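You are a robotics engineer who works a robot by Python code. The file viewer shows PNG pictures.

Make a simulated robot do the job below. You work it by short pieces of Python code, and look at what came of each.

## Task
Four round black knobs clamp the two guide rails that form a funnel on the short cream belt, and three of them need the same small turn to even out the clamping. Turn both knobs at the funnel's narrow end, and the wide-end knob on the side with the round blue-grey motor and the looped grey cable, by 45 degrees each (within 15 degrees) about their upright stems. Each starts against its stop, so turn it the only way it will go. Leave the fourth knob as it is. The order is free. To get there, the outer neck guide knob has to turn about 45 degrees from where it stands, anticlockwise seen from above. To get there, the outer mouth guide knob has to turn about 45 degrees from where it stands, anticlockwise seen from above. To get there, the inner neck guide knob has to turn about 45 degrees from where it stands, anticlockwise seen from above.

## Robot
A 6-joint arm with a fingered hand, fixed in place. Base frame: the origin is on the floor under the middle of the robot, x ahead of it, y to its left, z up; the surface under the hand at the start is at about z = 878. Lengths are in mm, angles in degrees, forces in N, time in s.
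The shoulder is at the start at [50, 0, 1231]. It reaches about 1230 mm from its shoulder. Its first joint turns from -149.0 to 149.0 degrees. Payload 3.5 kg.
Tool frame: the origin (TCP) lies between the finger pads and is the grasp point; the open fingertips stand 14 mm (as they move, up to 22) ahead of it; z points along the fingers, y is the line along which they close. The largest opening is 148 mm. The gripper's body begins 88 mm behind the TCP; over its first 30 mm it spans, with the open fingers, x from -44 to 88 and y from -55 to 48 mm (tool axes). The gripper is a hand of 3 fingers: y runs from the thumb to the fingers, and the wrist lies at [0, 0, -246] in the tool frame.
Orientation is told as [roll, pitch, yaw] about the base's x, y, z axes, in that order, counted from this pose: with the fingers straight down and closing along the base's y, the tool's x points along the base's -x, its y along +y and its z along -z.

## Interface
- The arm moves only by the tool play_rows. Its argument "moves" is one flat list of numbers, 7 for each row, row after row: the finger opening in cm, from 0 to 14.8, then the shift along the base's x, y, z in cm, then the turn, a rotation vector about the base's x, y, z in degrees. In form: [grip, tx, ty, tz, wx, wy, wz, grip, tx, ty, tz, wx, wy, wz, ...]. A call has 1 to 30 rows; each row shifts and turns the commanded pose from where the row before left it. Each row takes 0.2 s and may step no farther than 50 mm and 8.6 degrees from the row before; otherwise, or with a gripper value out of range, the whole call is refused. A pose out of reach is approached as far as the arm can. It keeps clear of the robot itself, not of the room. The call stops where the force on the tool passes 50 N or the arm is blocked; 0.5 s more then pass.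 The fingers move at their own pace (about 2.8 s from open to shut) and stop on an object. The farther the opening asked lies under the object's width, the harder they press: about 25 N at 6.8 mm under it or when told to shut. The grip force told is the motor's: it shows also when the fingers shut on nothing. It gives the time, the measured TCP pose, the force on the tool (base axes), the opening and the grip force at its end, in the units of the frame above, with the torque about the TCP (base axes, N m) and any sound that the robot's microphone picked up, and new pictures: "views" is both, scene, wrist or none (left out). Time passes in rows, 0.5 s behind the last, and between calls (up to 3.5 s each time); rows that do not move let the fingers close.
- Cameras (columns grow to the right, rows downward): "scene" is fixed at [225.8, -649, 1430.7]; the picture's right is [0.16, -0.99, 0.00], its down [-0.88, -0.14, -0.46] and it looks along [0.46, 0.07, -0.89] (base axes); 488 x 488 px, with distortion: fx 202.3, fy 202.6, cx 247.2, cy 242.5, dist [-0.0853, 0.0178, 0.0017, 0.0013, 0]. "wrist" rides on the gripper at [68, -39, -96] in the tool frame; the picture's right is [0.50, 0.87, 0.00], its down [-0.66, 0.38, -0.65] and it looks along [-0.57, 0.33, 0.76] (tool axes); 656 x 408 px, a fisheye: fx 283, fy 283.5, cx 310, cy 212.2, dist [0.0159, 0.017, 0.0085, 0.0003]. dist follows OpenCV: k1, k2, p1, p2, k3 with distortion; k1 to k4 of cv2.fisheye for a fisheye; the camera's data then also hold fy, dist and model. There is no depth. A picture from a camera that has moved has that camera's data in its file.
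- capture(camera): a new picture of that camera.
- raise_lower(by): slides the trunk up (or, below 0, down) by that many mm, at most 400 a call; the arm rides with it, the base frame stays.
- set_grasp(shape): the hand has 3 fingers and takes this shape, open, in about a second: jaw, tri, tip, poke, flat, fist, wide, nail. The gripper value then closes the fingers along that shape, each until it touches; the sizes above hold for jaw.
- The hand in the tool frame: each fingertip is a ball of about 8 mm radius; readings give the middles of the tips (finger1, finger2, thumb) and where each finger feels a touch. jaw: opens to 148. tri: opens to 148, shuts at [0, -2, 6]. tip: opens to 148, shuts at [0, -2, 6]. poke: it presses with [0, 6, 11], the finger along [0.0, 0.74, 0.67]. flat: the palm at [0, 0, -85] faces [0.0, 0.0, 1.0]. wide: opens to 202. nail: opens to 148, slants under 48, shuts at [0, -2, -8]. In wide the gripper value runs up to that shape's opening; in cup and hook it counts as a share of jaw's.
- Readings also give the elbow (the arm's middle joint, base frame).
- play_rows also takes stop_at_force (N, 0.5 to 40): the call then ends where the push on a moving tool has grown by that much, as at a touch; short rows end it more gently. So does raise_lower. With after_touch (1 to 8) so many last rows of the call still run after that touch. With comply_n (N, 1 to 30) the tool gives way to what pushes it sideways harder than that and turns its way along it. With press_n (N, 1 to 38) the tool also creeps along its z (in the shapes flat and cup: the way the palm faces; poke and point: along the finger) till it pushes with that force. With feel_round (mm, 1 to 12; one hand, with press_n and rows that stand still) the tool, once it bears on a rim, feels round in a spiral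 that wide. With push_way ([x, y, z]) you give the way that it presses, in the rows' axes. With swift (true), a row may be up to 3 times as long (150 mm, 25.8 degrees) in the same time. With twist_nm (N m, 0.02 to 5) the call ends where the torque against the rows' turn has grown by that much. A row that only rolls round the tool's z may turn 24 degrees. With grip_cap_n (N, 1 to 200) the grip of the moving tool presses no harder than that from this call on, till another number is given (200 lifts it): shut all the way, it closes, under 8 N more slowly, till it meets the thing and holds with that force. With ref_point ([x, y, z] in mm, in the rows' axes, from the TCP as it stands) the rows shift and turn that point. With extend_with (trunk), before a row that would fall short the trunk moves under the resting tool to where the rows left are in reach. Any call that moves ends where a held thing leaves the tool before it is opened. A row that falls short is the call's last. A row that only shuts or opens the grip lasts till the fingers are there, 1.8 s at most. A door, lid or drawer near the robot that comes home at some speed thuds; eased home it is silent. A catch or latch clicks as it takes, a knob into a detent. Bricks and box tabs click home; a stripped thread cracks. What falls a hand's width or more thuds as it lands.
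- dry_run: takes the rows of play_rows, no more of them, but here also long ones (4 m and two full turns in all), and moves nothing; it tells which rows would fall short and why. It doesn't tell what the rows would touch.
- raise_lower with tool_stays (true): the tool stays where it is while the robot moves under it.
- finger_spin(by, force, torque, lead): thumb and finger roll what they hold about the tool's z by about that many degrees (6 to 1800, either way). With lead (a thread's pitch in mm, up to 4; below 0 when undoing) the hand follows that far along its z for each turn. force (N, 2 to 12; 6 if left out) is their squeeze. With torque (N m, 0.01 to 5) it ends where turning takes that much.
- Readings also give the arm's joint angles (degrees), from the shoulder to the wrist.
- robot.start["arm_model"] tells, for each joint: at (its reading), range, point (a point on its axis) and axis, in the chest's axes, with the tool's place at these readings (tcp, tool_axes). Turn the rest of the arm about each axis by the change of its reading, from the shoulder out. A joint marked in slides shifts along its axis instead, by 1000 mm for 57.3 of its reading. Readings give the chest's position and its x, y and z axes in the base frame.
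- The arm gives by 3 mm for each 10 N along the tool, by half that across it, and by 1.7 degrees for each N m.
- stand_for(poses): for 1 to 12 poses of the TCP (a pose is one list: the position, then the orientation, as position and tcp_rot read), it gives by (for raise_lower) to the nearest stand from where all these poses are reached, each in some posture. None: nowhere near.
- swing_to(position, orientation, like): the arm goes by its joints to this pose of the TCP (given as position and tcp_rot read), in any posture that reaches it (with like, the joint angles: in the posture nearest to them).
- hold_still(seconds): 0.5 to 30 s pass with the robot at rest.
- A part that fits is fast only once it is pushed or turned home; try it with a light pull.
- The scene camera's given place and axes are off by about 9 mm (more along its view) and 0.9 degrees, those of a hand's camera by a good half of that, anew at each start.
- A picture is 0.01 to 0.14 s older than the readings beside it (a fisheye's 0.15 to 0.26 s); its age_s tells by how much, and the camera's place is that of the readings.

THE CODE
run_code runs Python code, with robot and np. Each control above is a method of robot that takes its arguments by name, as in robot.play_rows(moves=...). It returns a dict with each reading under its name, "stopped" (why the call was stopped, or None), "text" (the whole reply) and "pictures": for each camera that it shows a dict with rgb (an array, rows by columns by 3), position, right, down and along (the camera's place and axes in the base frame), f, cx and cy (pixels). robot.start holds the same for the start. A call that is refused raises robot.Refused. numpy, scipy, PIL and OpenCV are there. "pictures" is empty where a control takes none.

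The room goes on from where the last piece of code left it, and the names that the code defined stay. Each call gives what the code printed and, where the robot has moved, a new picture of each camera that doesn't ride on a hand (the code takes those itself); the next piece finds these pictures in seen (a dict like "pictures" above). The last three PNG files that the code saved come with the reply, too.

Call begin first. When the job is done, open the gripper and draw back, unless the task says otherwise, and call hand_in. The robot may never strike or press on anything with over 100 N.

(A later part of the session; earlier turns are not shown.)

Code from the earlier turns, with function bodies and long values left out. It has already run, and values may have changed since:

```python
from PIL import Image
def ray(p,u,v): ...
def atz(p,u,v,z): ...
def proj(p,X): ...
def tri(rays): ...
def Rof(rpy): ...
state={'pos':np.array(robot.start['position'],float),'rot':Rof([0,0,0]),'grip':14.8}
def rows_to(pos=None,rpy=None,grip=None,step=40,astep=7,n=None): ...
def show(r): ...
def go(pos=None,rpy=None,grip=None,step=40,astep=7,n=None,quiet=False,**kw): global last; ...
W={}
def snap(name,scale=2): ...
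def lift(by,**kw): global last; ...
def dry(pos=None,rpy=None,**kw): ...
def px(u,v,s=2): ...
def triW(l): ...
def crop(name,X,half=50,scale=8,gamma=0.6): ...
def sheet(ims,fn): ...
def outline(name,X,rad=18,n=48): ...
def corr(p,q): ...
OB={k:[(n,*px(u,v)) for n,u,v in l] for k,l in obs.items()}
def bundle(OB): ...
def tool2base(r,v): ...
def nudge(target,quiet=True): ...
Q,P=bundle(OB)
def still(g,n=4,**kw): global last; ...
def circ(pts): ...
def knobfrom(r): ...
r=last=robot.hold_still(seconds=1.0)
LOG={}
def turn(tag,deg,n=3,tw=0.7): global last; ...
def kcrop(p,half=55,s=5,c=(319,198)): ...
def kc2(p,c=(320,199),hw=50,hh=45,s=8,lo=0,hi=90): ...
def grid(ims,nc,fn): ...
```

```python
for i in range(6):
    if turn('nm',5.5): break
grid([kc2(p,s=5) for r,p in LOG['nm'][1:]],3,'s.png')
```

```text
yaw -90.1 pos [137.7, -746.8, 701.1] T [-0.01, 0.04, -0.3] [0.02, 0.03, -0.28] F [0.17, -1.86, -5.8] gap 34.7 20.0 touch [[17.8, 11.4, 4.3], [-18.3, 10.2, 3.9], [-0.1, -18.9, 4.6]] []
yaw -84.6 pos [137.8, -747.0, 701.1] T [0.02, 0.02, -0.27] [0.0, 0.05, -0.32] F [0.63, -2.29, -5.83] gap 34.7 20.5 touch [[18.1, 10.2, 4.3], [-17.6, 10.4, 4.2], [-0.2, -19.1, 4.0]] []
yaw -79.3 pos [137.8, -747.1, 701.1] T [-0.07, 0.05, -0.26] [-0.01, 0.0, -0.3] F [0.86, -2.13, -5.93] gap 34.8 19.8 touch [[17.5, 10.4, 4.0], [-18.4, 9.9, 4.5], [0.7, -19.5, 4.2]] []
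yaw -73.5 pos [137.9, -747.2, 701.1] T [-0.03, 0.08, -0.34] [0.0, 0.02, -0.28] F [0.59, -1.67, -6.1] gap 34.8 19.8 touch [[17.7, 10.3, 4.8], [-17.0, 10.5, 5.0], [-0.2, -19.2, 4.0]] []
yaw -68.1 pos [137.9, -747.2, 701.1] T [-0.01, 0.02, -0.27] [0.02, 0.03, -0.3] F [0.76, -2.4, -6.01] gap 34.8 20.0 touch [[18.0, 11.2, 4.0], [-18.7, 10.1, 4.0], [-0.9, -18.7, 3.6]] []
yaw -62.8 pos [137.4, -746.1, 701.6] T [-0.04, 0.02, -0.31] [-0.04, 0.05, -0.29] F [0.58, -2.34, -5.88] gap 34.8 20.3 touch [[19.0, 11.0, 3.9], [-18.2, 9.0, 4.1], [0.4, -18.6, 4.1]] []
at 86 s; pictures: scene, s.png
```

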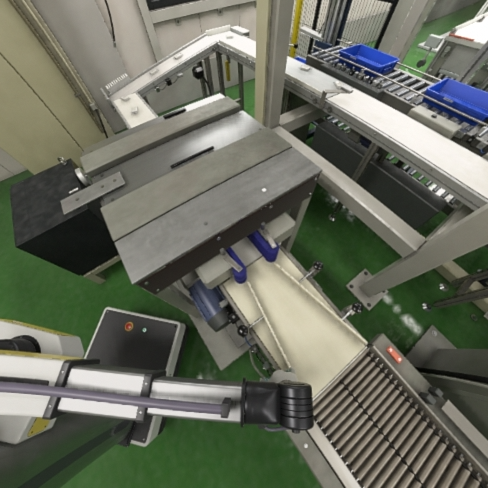

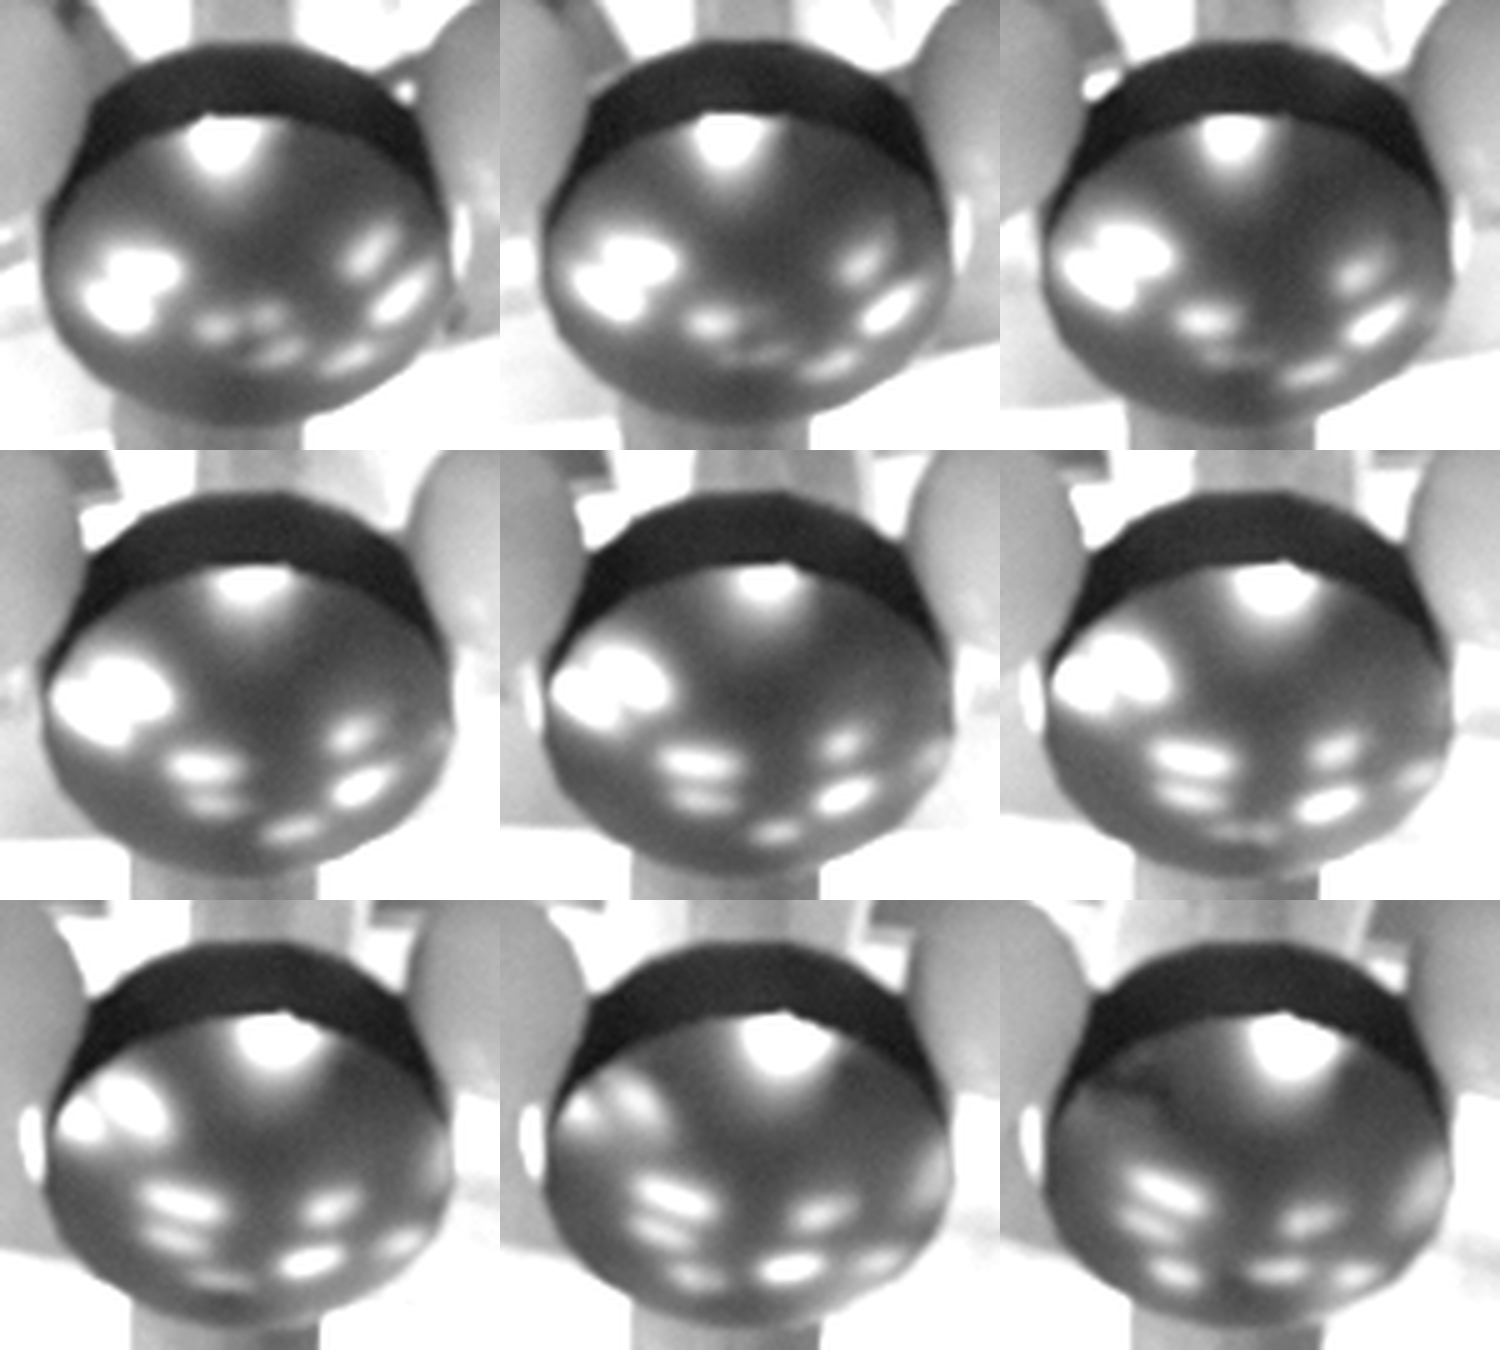

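```python
still(7.0,7)
r=last=robot.hold_still(seconds=1.0); show(r)
pa=snap('m8')
r=last=robot.hold_still(seconds=3.0)
pb=robot.capture(camera='wrist')['pictures']['wrist']
grid([kc2(p,s=6) for p in (LOG['nm'][-1][1],pa,pb)],3,'s.png')
lift(780-last['position'][2])
```

```text
{'stopped': None, 'time_s': 89.7, 'position': [135.9, -745.7, 701.6], 'tcp_rot': [-0.2, 0.1, -62.8], 'wrist_force': [-0.2, -0.1, -1.1], 'ft_torque': [-0.01, -0.01, 0.0], 'finger_gap': 69.2, 'gripper_force': 0.1, 'joint angles': [83.3, 0.0, 8.7, 9.1, -0.2, -90.1, -110.5]}
{'stopped': None, 'time_s': 94.2, 'position': [135.6, -747.3, 780.3], 'tcp_rot': [-0.2, 0.1, -62.8], 'wrist_force': [0.3, 0.1, 0.3], 'ft_torque': [-0.02, 0.01, -0.04], 'finger_gap': 69.2, 'gripper_force': 0.0, 'joint angles': [83.3, 0.0, 8.8, 9.1, -0.2, -90.1, -110.5]}
at 94 s; pictures: scene, m8.png, s.png
```

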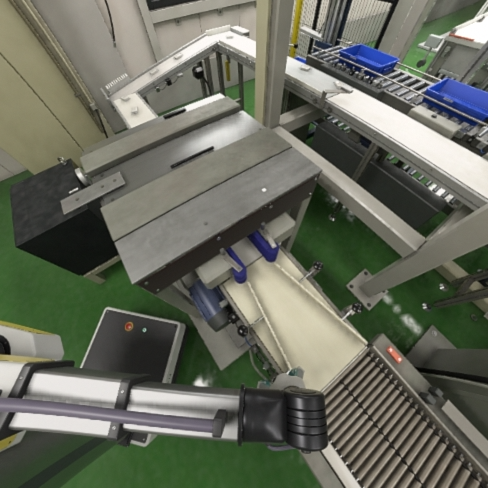

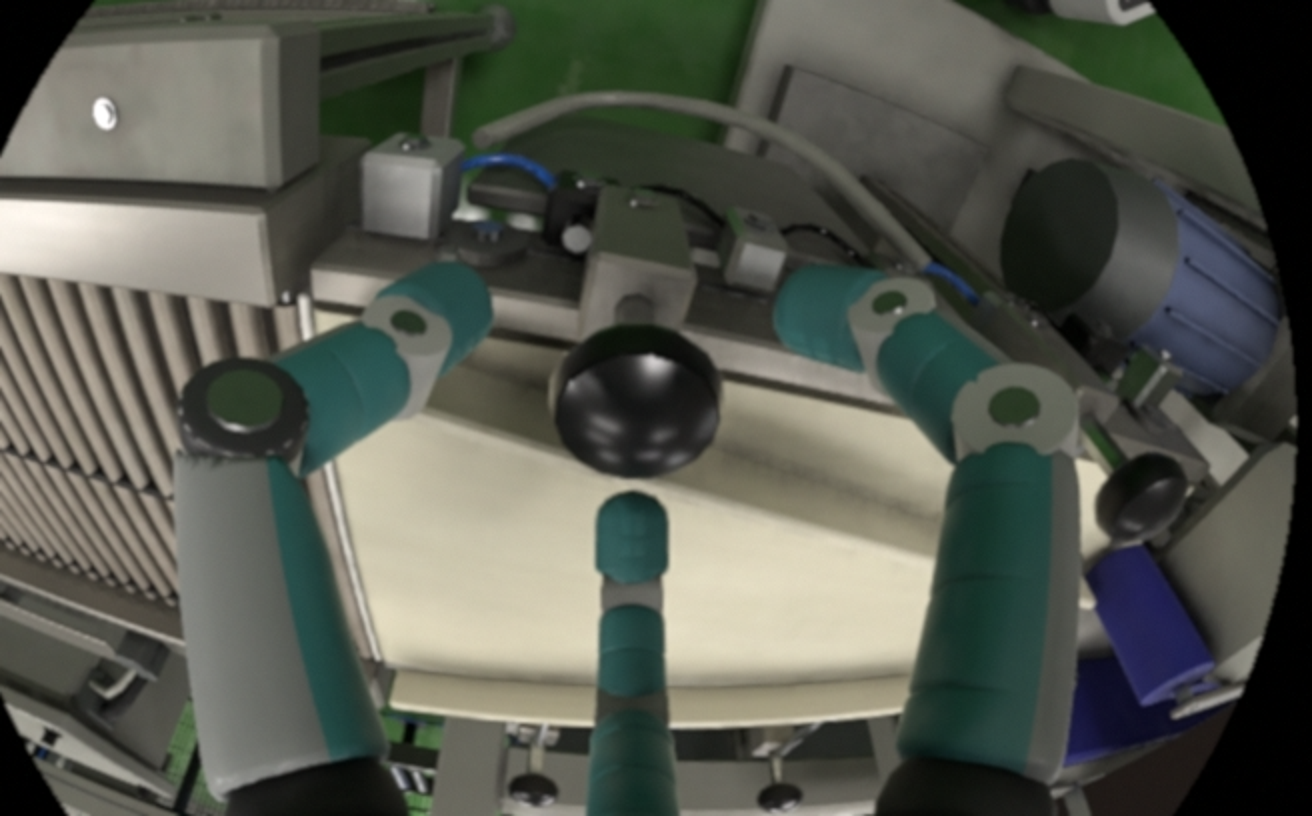

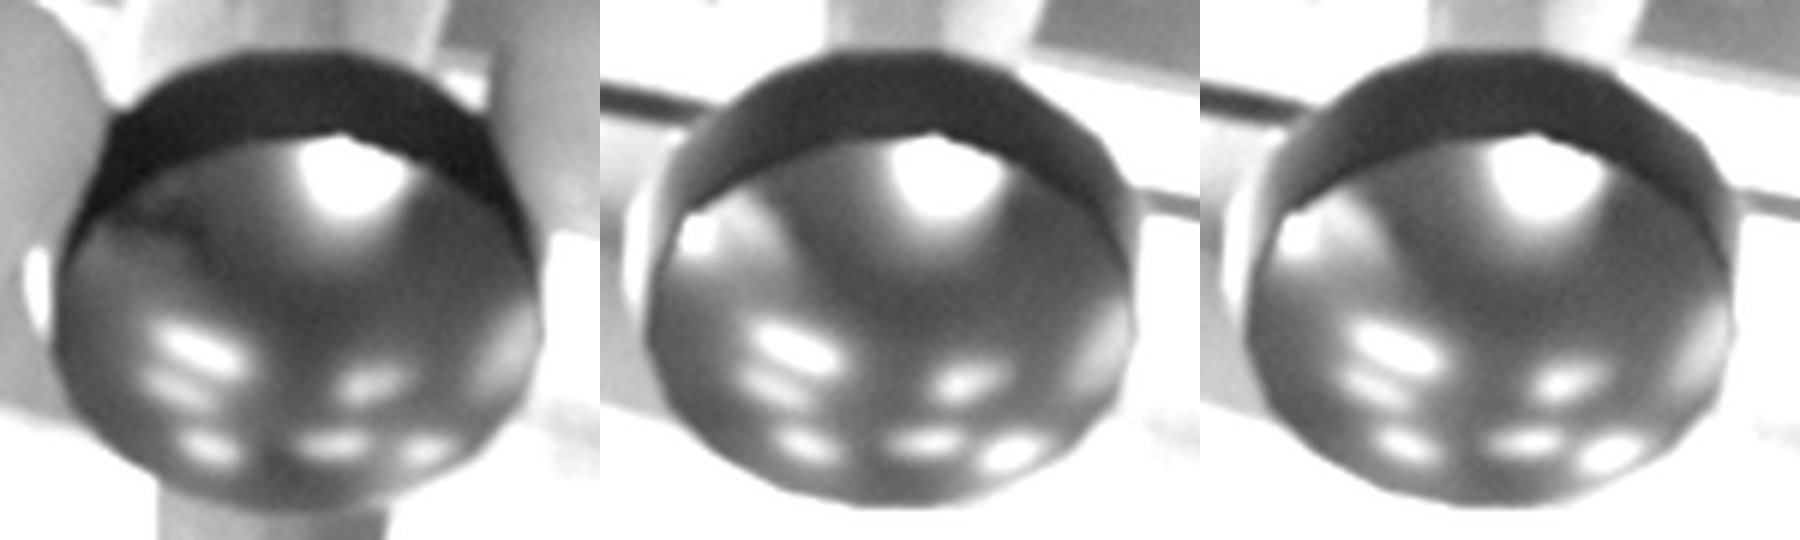

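```python
zz=state['pos'][2]
go([P['nn'][0],P['nn'][1],zz],[0,0,-110])
last=robot.hold_still(seconds=0.6); snap('n1')
c,r0,pts=outline('n1',P['nn']); print(c,r0,proj(corr(W['n1'],Q),P['nn'])); OB['nn']+=[('n1',*c)]
lift(738-last['position'][2],stop_at_force=8)
last=robot.hold_still(seconds=0.6); snap('n2')
c,r0,pts=outline('n2',P['nn']); print(c,r0,proj(corr(W['n2'],Q),P['nn'])); OB['nn']+=[('n2',*c)]
Q,P=bundle(OB)
```

```text
{'stopped': None, 'time_s': 96.2, 'position': [270.8, -610.4, 780.5], 'tcp_rot': [0.0, 0.4, -110.9], 'wrist_force': [0.7, 0.3, -0.9], 'ft_torque': [0.01, 0.01, -0.03], 'finger_gap': 69.2, 'gripper_force': 0.2, 'joint angles': [70.2, 0.0, 5.9, 6.2, 0.2, -90.4, -49.3]}
[316.61800006 129.73746775] 27.354608855713018 [[315.5741297  129.32051029]]
{'stopped': None, 'time_s': 99.9, 'position': [270.4, -611.4, 737.7], 'tcp_rot': [-0.1, 0.5, -110.8], 'wrist_force': [-0.2, -0.1, -0.2], 'ft_torque': [0.01, -0.01, 0.0], 'finger_gap': 69.2, 'gripper_force': 0.1, 'joint angles': [70.2, 0.0, 5.9, 6.2, 0.2, -90.4, -49.4]}
[318.2255783  159.55870852] 33.46580327464273 [[319.27327359 159.57294777]]
q [-1.77  0.54  0.24 -0.08 -0.48 -0.11] rms px 0.5315297409388631
nn [ 273.3 -612.6  700.6]
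nm [ 139.2 -746.2  701. ]
fn [ 546.3 -859.7  703.1]
fm [  406.1 -1002.2   702. ]
r1 [ 176.4 -784.7  660.4]
scr [ -21.1 -851.4  642.6]
red [  272.3 -1150.3   650.6]
at 101 s; pictures: scene, n1.png, n2.png
```

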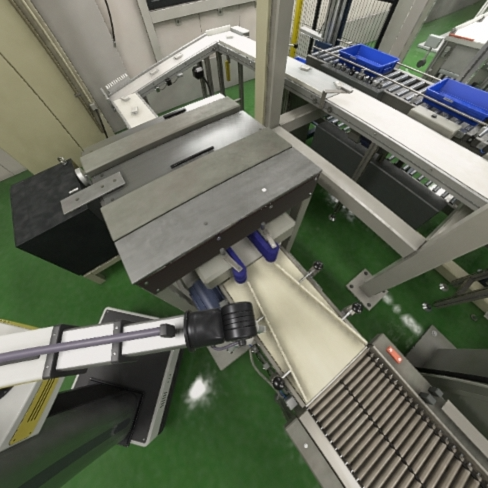

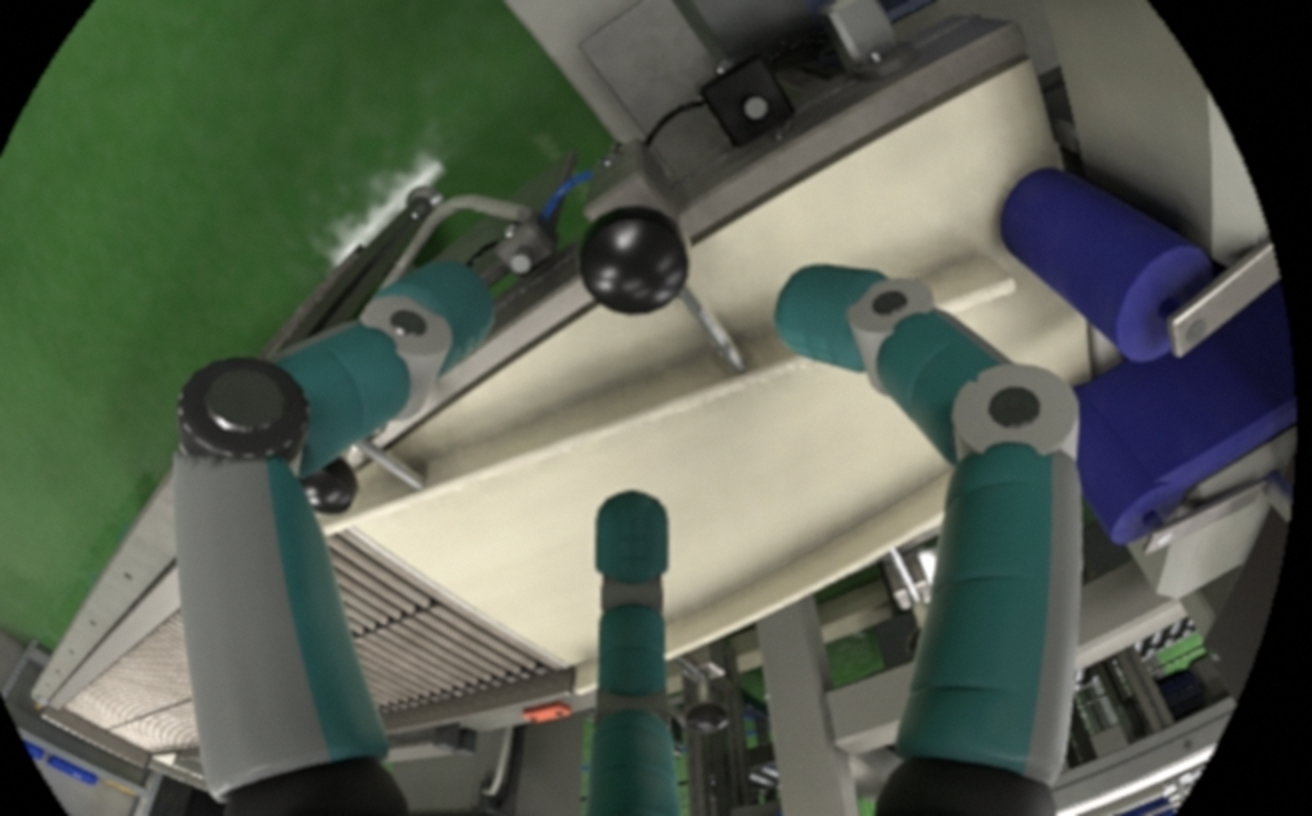

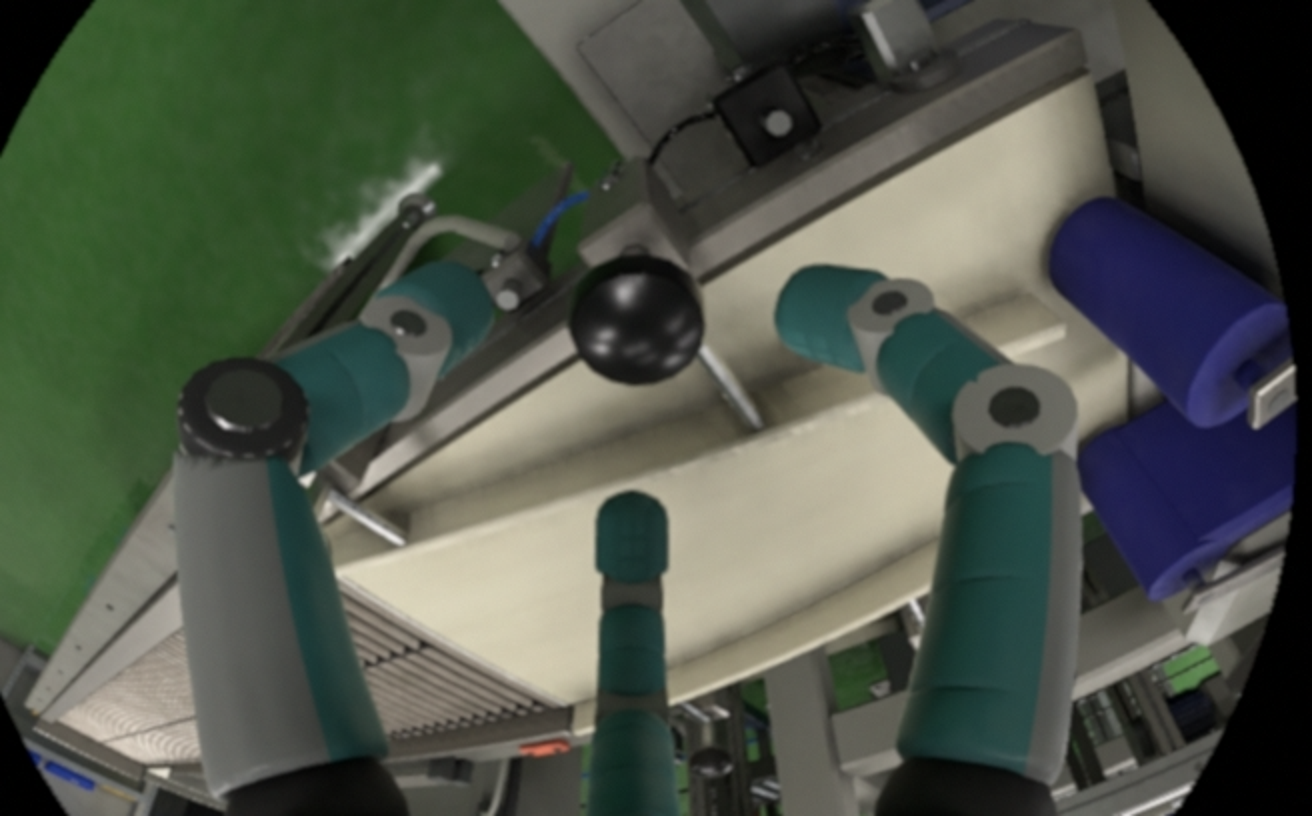

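```python
nudge([272.1,-613.1]); show(last)
lift(702-last['position'][2],stop_at_force=8)
last=robot.hold_still(seconds=0.6); snap('n3')
c,r0,pts=outline('n3',P['nn']); print(c,r0)
still(4.6,4); still(0,8,grip_cap_n=6)
r=last=robot.hold_still(seconds=1.0); show(r); K=knobfrom(r)
```

```text
{'stopped': None, 'time_s': 101.2, 'position': [272.3, -612.8, 737.3], 'tcp_rot': [-0.1, 0.5, -110.8], 'wrist_force': [-0.3, -0.1, 0.4], 'ft_torque': [0.01, -0.01, 0.02], 'finger_gap': 69.2, 'gripper_force': 0.1, 'joint angles': [70.1, 0.0, 6.0, 6.3, 0.2, -90.4, -49.3]}
{'stopped': None, 'time_s': 103.9, 'position': [272.9, -613.5, 702.2], 'tcp_rot': [-0.1, 0.5, -110.8], 'wrist_force': [0.3, 0.3, 0.2], 'ft_torque': [-0.01, 0.02, 0.02], 'finger_gap': 69.2, 'gripper_force': 0.2, 'joint angles': [70.1, 0.0, 6.0, 6.3, 0.2, -90.4, -49.3]}
[314.4407087  195.72199658] 39.990883919276754
{'stopped': None, 'time_s': 109.8, 'position': [272.6, -613.5, 702.4], 'tcp_rot': [-0.2, 0.5, -110.8], 'wrist_force': [-0.6, 0.6, 0.7], 'ft_torque': [0.05, 0.07, -0.03], 'finger_gap': 34.7, 'gripper_force': 5.9, 'joint angles': [70.1, 0.0, 6.0, 6.3, 0.2, -90.5, -49.3]}
tips centre [ 1.7 -0.6] 25.6 -> [ 272.6 -611.7  696.4] touch [[17.9, 10.0, 5.7], [-15.4, 9.1, 5.1], [0.2, -19.5, 6.2]] F [-1.11, 0.54, -0.03] T [0.05, 0.07, -0.03]
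at 110 s; pictures: scene, n3.png
```

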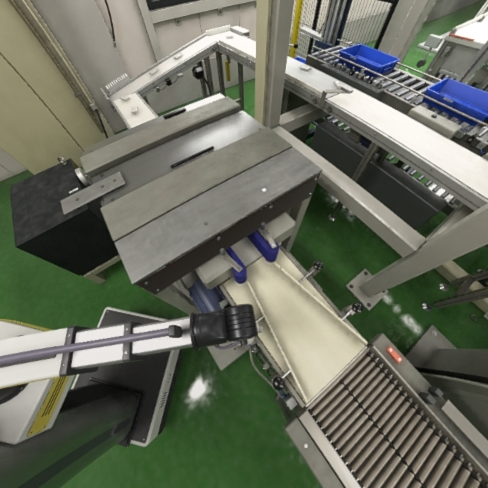

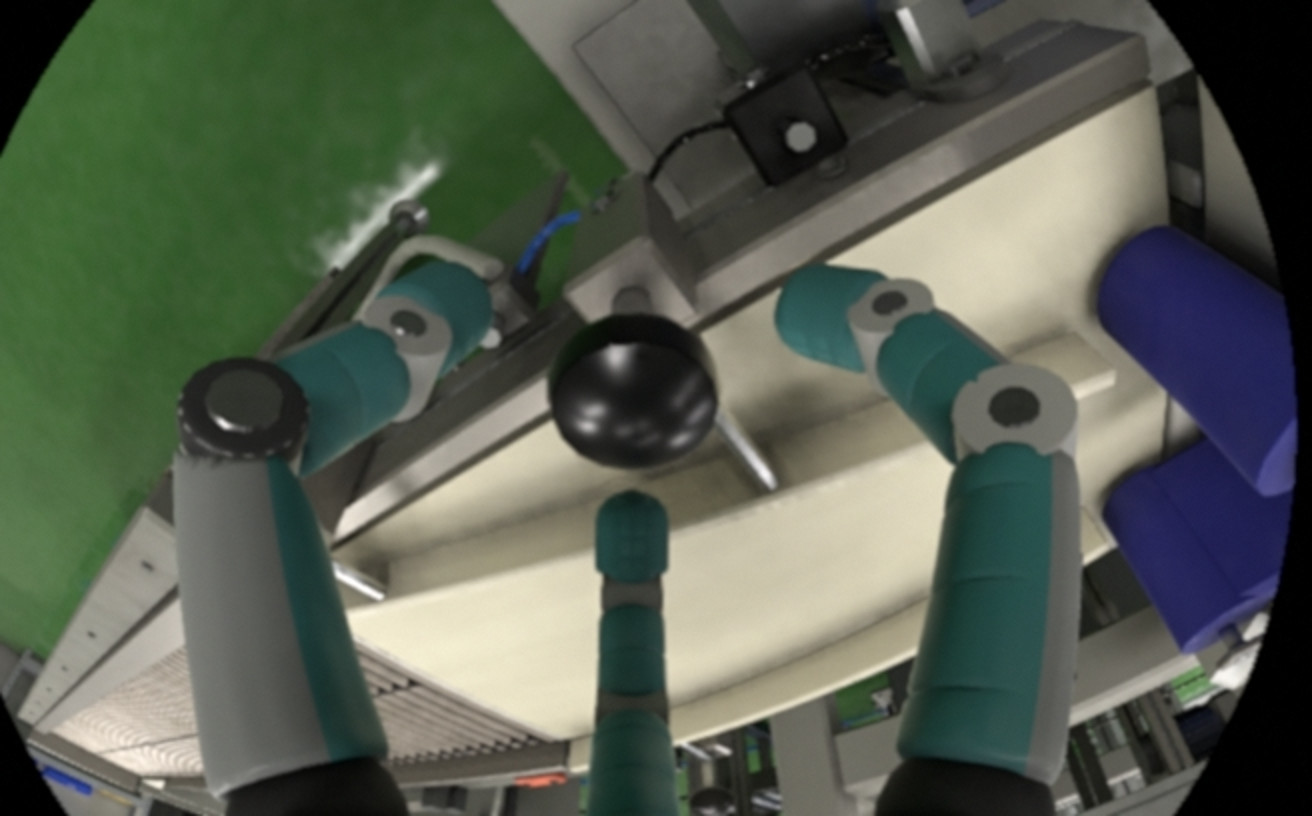

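```python
still(0,5,grip_cap_n=20)
r=last=robot.hold_still(seconds=1.0); show(r); K=knobfrom(r)
LOG['nn']=[(last,robot.capture(camera='wrist')['pictures']['wrist'])]
for i in range(3):
    if turn('nn',5): break
grid([kc2(p,c=(317,196)) for r,p in LOG['nn']],2,'s.png')
```

```text
{'stopped': None, 'time_s': 111.9, 'position': [272.4, -613.5, 702.2], 'tcp_rot': [-0.1, 0.4, -110.9], 'wrist_force': [-2.4, 1.2, 0.4], 'ft_torque': [-0.03, 0.03, 0.0], 'finger_gap': 35.4, 'gripper_force': 19.8, 'joint angles': [70.1, 0.0, 6.0, 6.3, 0.2, -90.4, -49.3]}
tips centre [ 0.5 -0.3] 25.0 -> [ 272.3 -612.9  696.2] touch [[17.9, 9.9, 5.1], [-16.1, 9.7, 4.3], [0.1, -20.2, 4.8]] F [-2.51, 0.66, 0.04] T [-0.03, 0.03, 0.0]
yaw -106.2 pos [272.2, -612.1, 702.0] T [0.03, 0.03, -0.21] [0.02, 0.02, -0.27] F [-1.57, 2.83, -0.42] gap 34.9 19.7 touch [[16.7, 10.1, 5.3], [-17.2, 8.0, 5.1], [1.0, -21.4, 5.3]] []
yaw -101.2 pos [272.2, -612.1, 702.0] T [0.01, 0.01, -0.3] [0.03, 0.02, -0.3] F [-0.53, 1.11, -0.21] gap 35.0 19.5 touch [[17.7, 10.5, 4.8], [-17.0, 7.7, 4.7], [-0.9, -19.7, 5.3]] []
yaw -96.5 pos [272.3, -612.2, 702.0] T [-0.02, -0.01, -0.3] [-0.02, 0.02, -0.3] F [0.13, 1.2, -0.14] gap 35.0 20.1 touch [[17.7, 9.7, 4.8], [-17.4, 7.5, 5.0], [-0.4, -19.8, 4.8]] []
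at 116 s; pictures: scene, s.png
```

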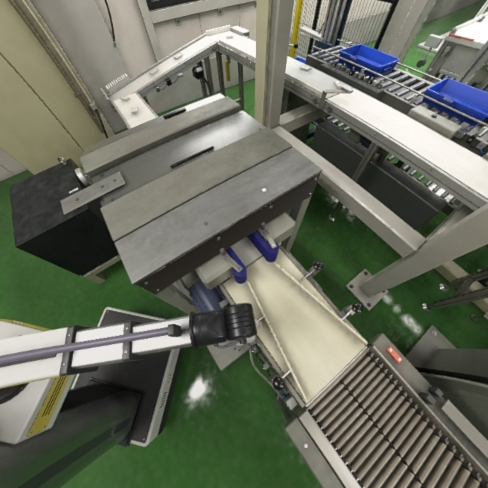

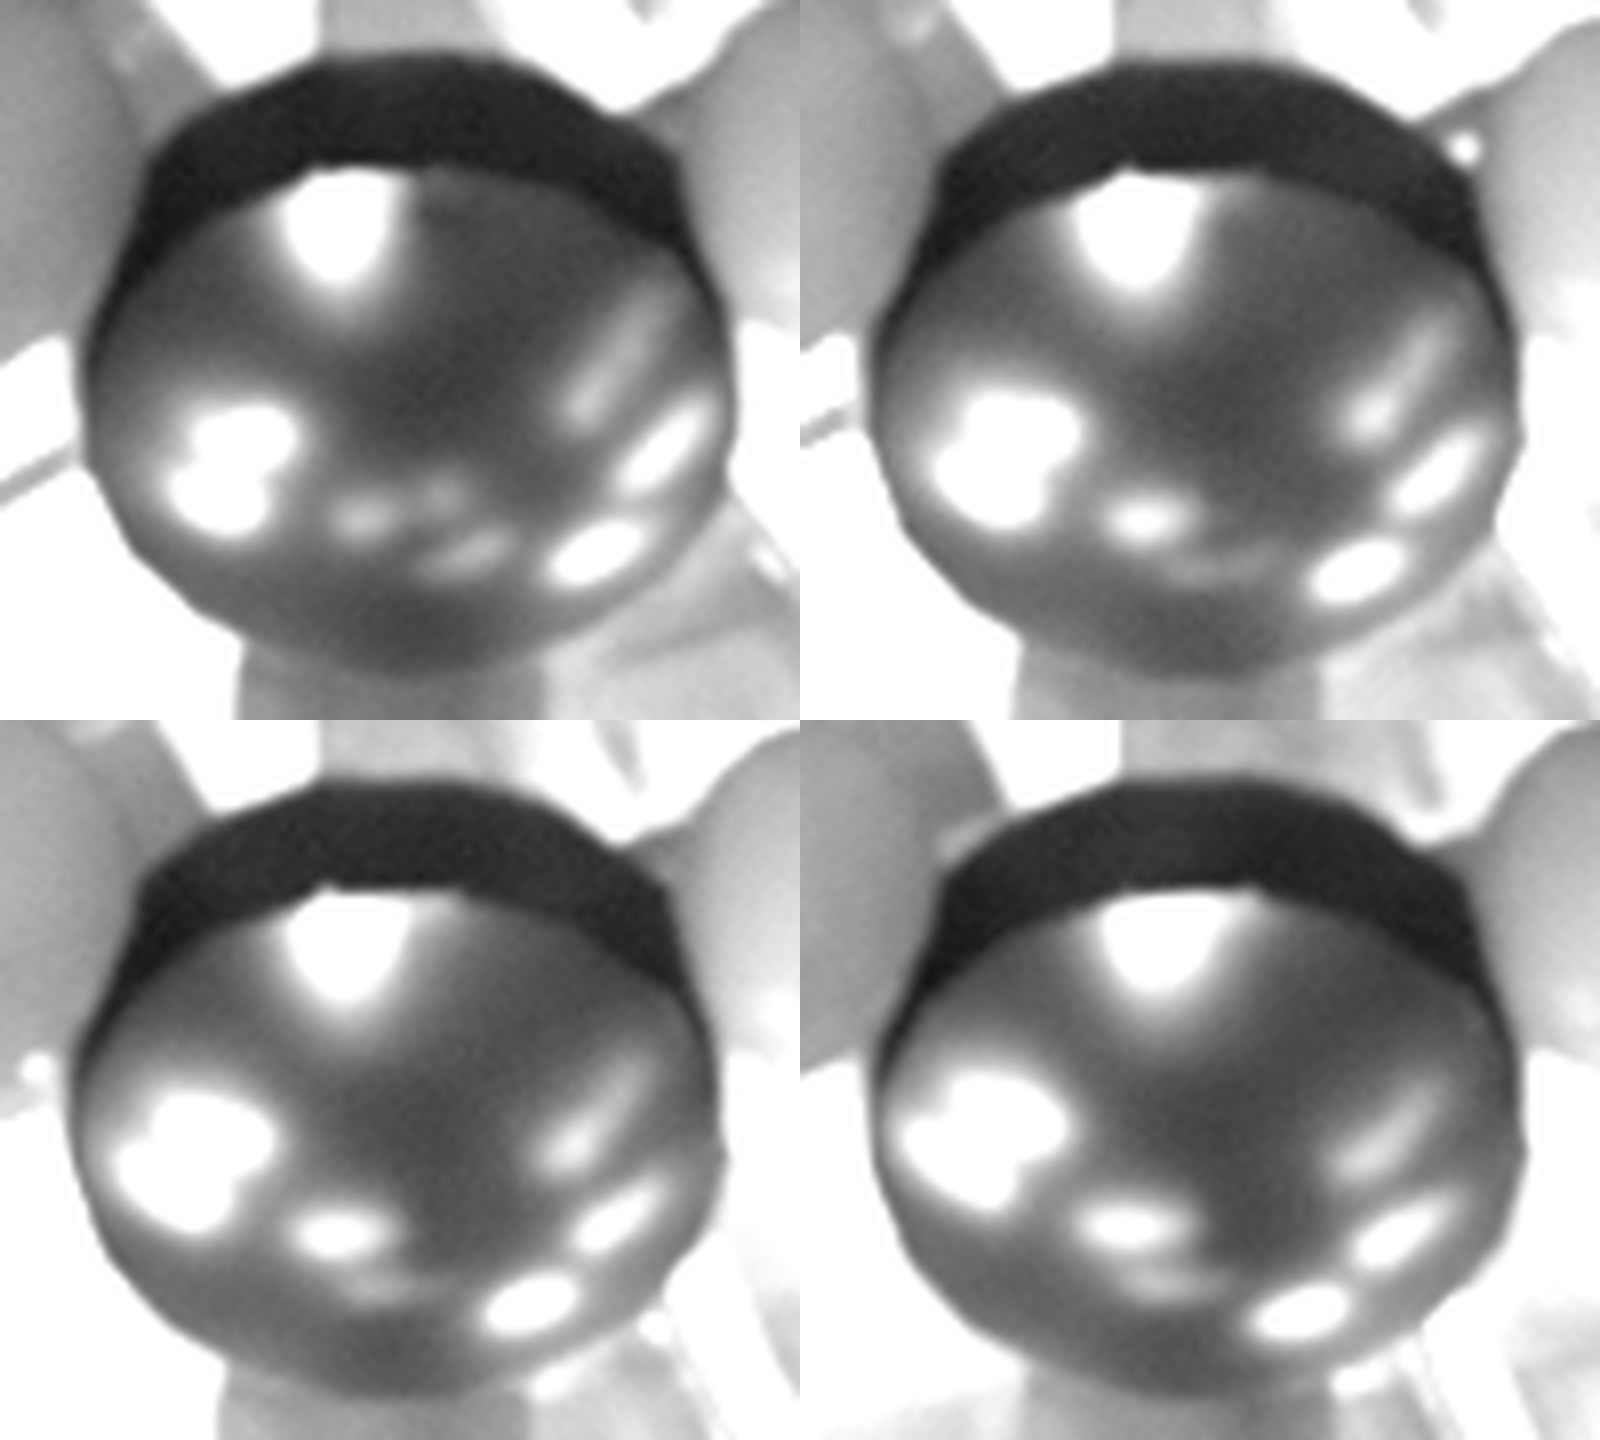

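```python
for i in range(6):
    if turn('nn',5.7): break
grid([kc2(p,s=5,c=(317,196)) for r,p in LOG['nn'][1:]],3,'s.png')
```

```text
yaw -90.6 pos [272.3, -612.3, 702.0] T [-0.01, 0.03, -0.32] [0.01, 0.0, -0.3] F [-0.09, 0.58, -0.38] gap 34.6 20.1 touch [[18.1, 10.3, 4.8], [-17.4, 8.7, 4.9], [0.0, -19.5, 5.8]] []
yaw -85.0 pos [272.0, -613.7, 702.1] T [0.0, -0.02, -0.32] [0.01, -0.02, -0.29] F [0.95, 1.91, -0.25] gap 34.3 20.3 touch [[17.5, 9.9, 4.8], [-16.6, 9.2, 5.4], [0.1, -19.8, 6.2]] []
yaw -79.2 pos [272.1, -613.5, 702.1] T [0.05, 0.0, -0.34] [0.02, 0.0, -0.27] F [0.93, 1.6, 0.07] gap 34.7 19.9 touch [[17.7, 8.2, 5.2], [-16.2, 9.2, 5.3], [0.0, -20.3, 4.3]] []
yaw -73.5 pos [272.1, -613.4, 702.1] T [0.01, 0.03, -0.31] [0.02, -0.01, -0.32] F [2.22, 1.69, -0.28] gap 34.9 20.1 touch [[18.8, 9.1, 4.8], [-16.8, 9.1, 4.6], [-0.2, -20.0, 5.4]] []
yaw -67.8 pos [272.2, -613.3, 702.1] T [0.03, 0.0, -0.33] [-0.01, 0.0, -0.27] F [2.58, 1.72, 0.0] gap 35.3 20.2 touch [[17.9, 8.7, 4.8], [-16.8, 9.0, 5.4], [-0.1, -19.8, 3.8]] []
yaw -62.3 pos [273.1, -612.7, 702.4] T [0.0, -0.01, -0.31] [0.03, 0.02, -0.3] F [1.56, 1.91, 0.16] gap 34.8 20.1 touch [[18.3, 9.7, 4.7], [-16.5, 7.8, 4.8], [0.5, -19.9, 5.1]] []
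at 124 s; pictures: scene, s.png
```

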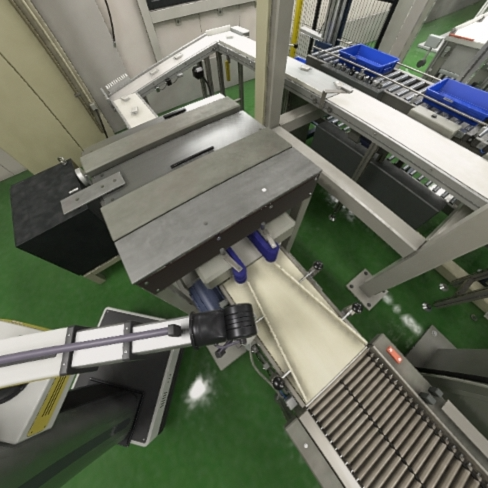

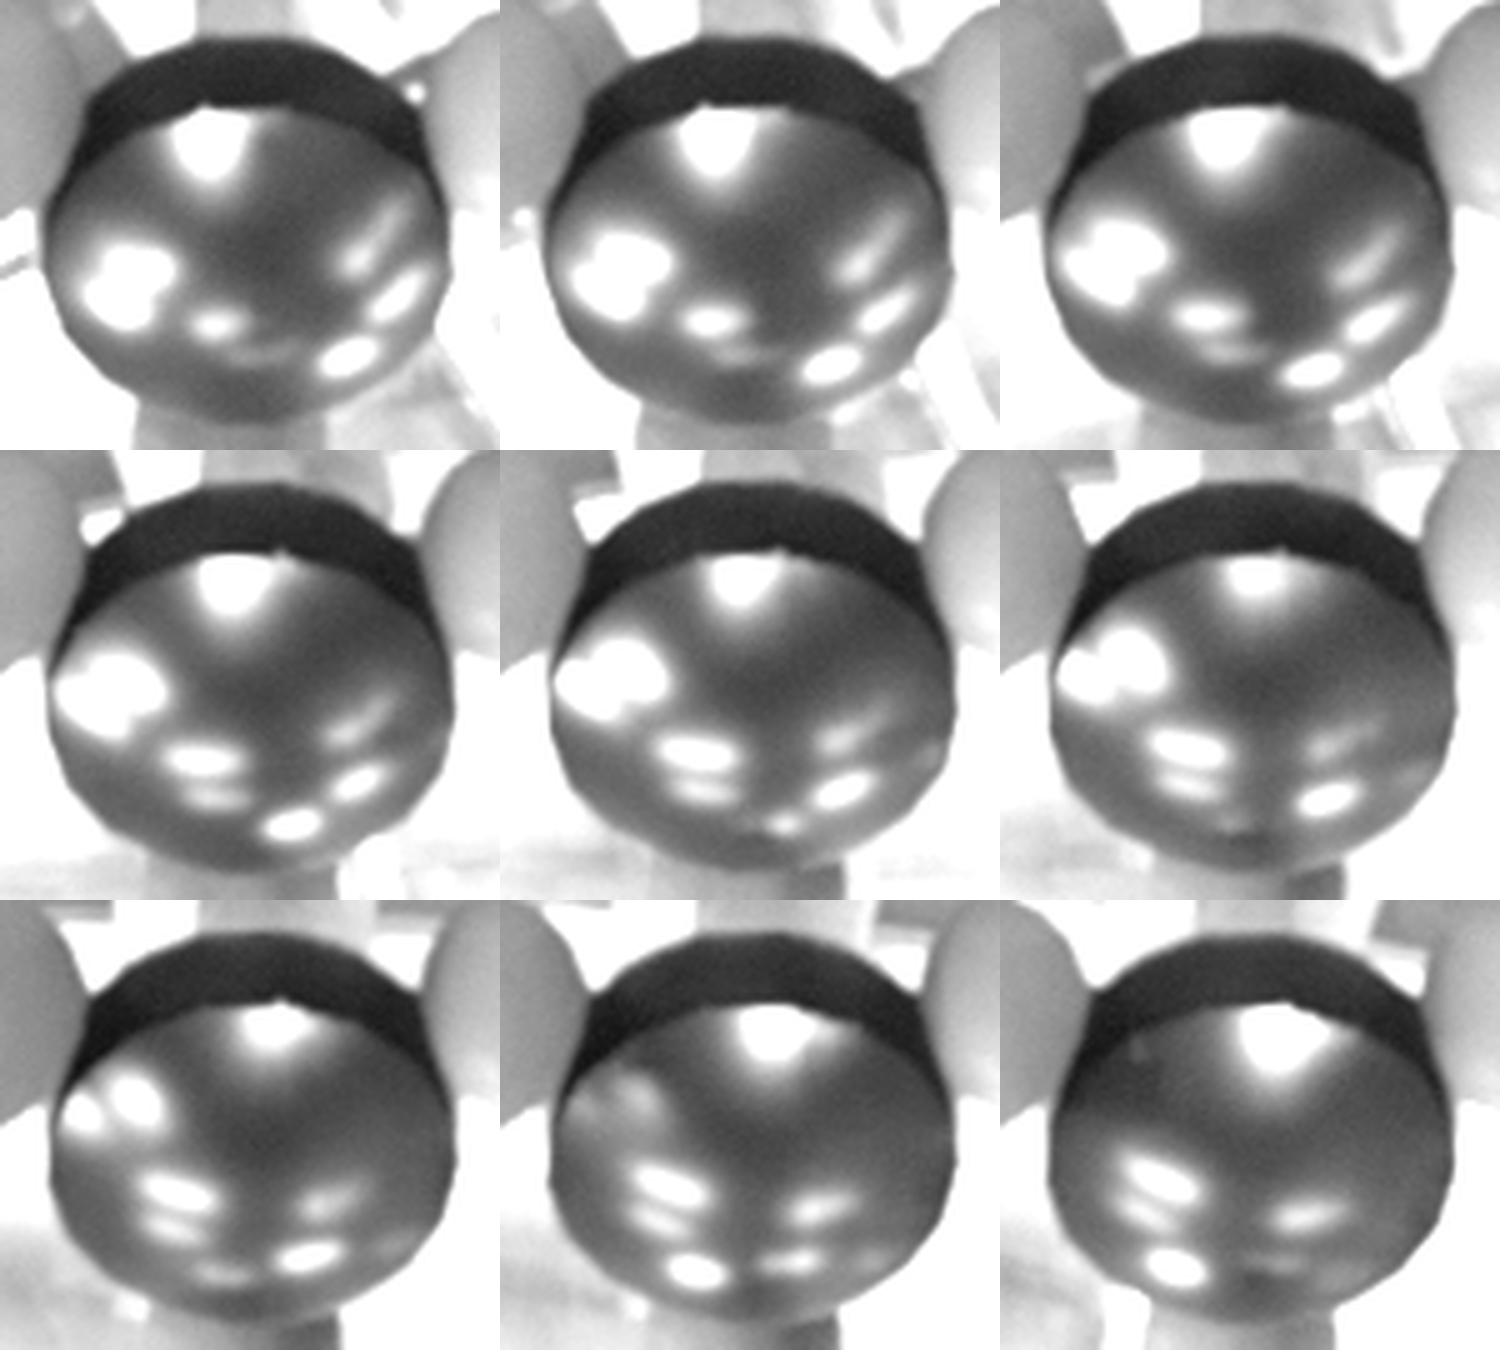

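```python
still(7.0,7)
r=last=robot.hold_still(seconds=2.0); show(r)
pa=robot.capture(camera='wrist')['pictures']['wrist']
grid([kc2(p,s=6,c=(317,196)) for p in (LOG['nn'][-1][1],pa)],2,'s.png')
Sn=seen['scene']
lift(1030-last['position'][2])
zz=state['pos'][2]
go([250,-480,zz],[0,0,-20]); last=robot.hold_still(seconds=0.6); snap('c1')
go([370,-420,zz],[0,0,-5]); last=robot.hold_still(seconds=0.6); snap('c2')
```

```text
{'stopped': None, 'time_s': 129.0, 'position': [272.8, -613.0, 702.5], 'tcp_rot': [0.0, 0.2, -61.8], 'wrist_force': [0.2, 0.0, -0.5], 'ft_torque': [0.02, 0.02, -0.03], 'finger_gap': 68.8, 'gripper_force': 0.1, 'joint angles': [69.9, 0.0, 5.9, 6.3, -0.1, -90.2, -98.3]}
{'stopped': None, 'time_s': 133.1, 'position': [272.0, -613.9, 1029.3], 'tcp_rot': [0.0, 0.2, -61.8], 'wrist_force': [-0.1, 0.5, 0.3], 'ft_torque': [-0.02, -0.04, -0.01], 'finger_gap': 68.8, 'gripper_force': 0.1, 'joint angles': [70.0, 0.0, 6.0, 6.3, -0.1, -90.2, -98.3]}
{'stopped': None, 'time_s': 134.8, 'position': [247.7, -480.7, 1029.9], 'tcp_rot': [-0.5, 0.0, -20.7], 'wrist_force': [-0.7, 0.0, -0.6], 'ft_torque': [0.02, -0.01, 0.0], 'finger_gap': 68.8, 'gripper_force': 0.0, 'joint angles': [67.5, 0.0, 2.1, 2.4, -0.3, -89.7, -136.8]}
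{'stopped': None, 'time_s': 136.5, 'position': [367.3, -415.1, 1030.9], 'tcp_rot': [-0.1, 0.4, -5.9], 'wrist_force': [0.1, 0.7, 0.4], 'ft_torque': [0.01, 0.0, 0.01], 'finger_gap': 68.8, 'gripper_force': 0.0, 'joint angles': [52.5, 0.0, 2.3, 2.5, -0.4, -90.1, -136.6]}
at 137 s; pictures: scene, s.png, c1.png, c2.png
```

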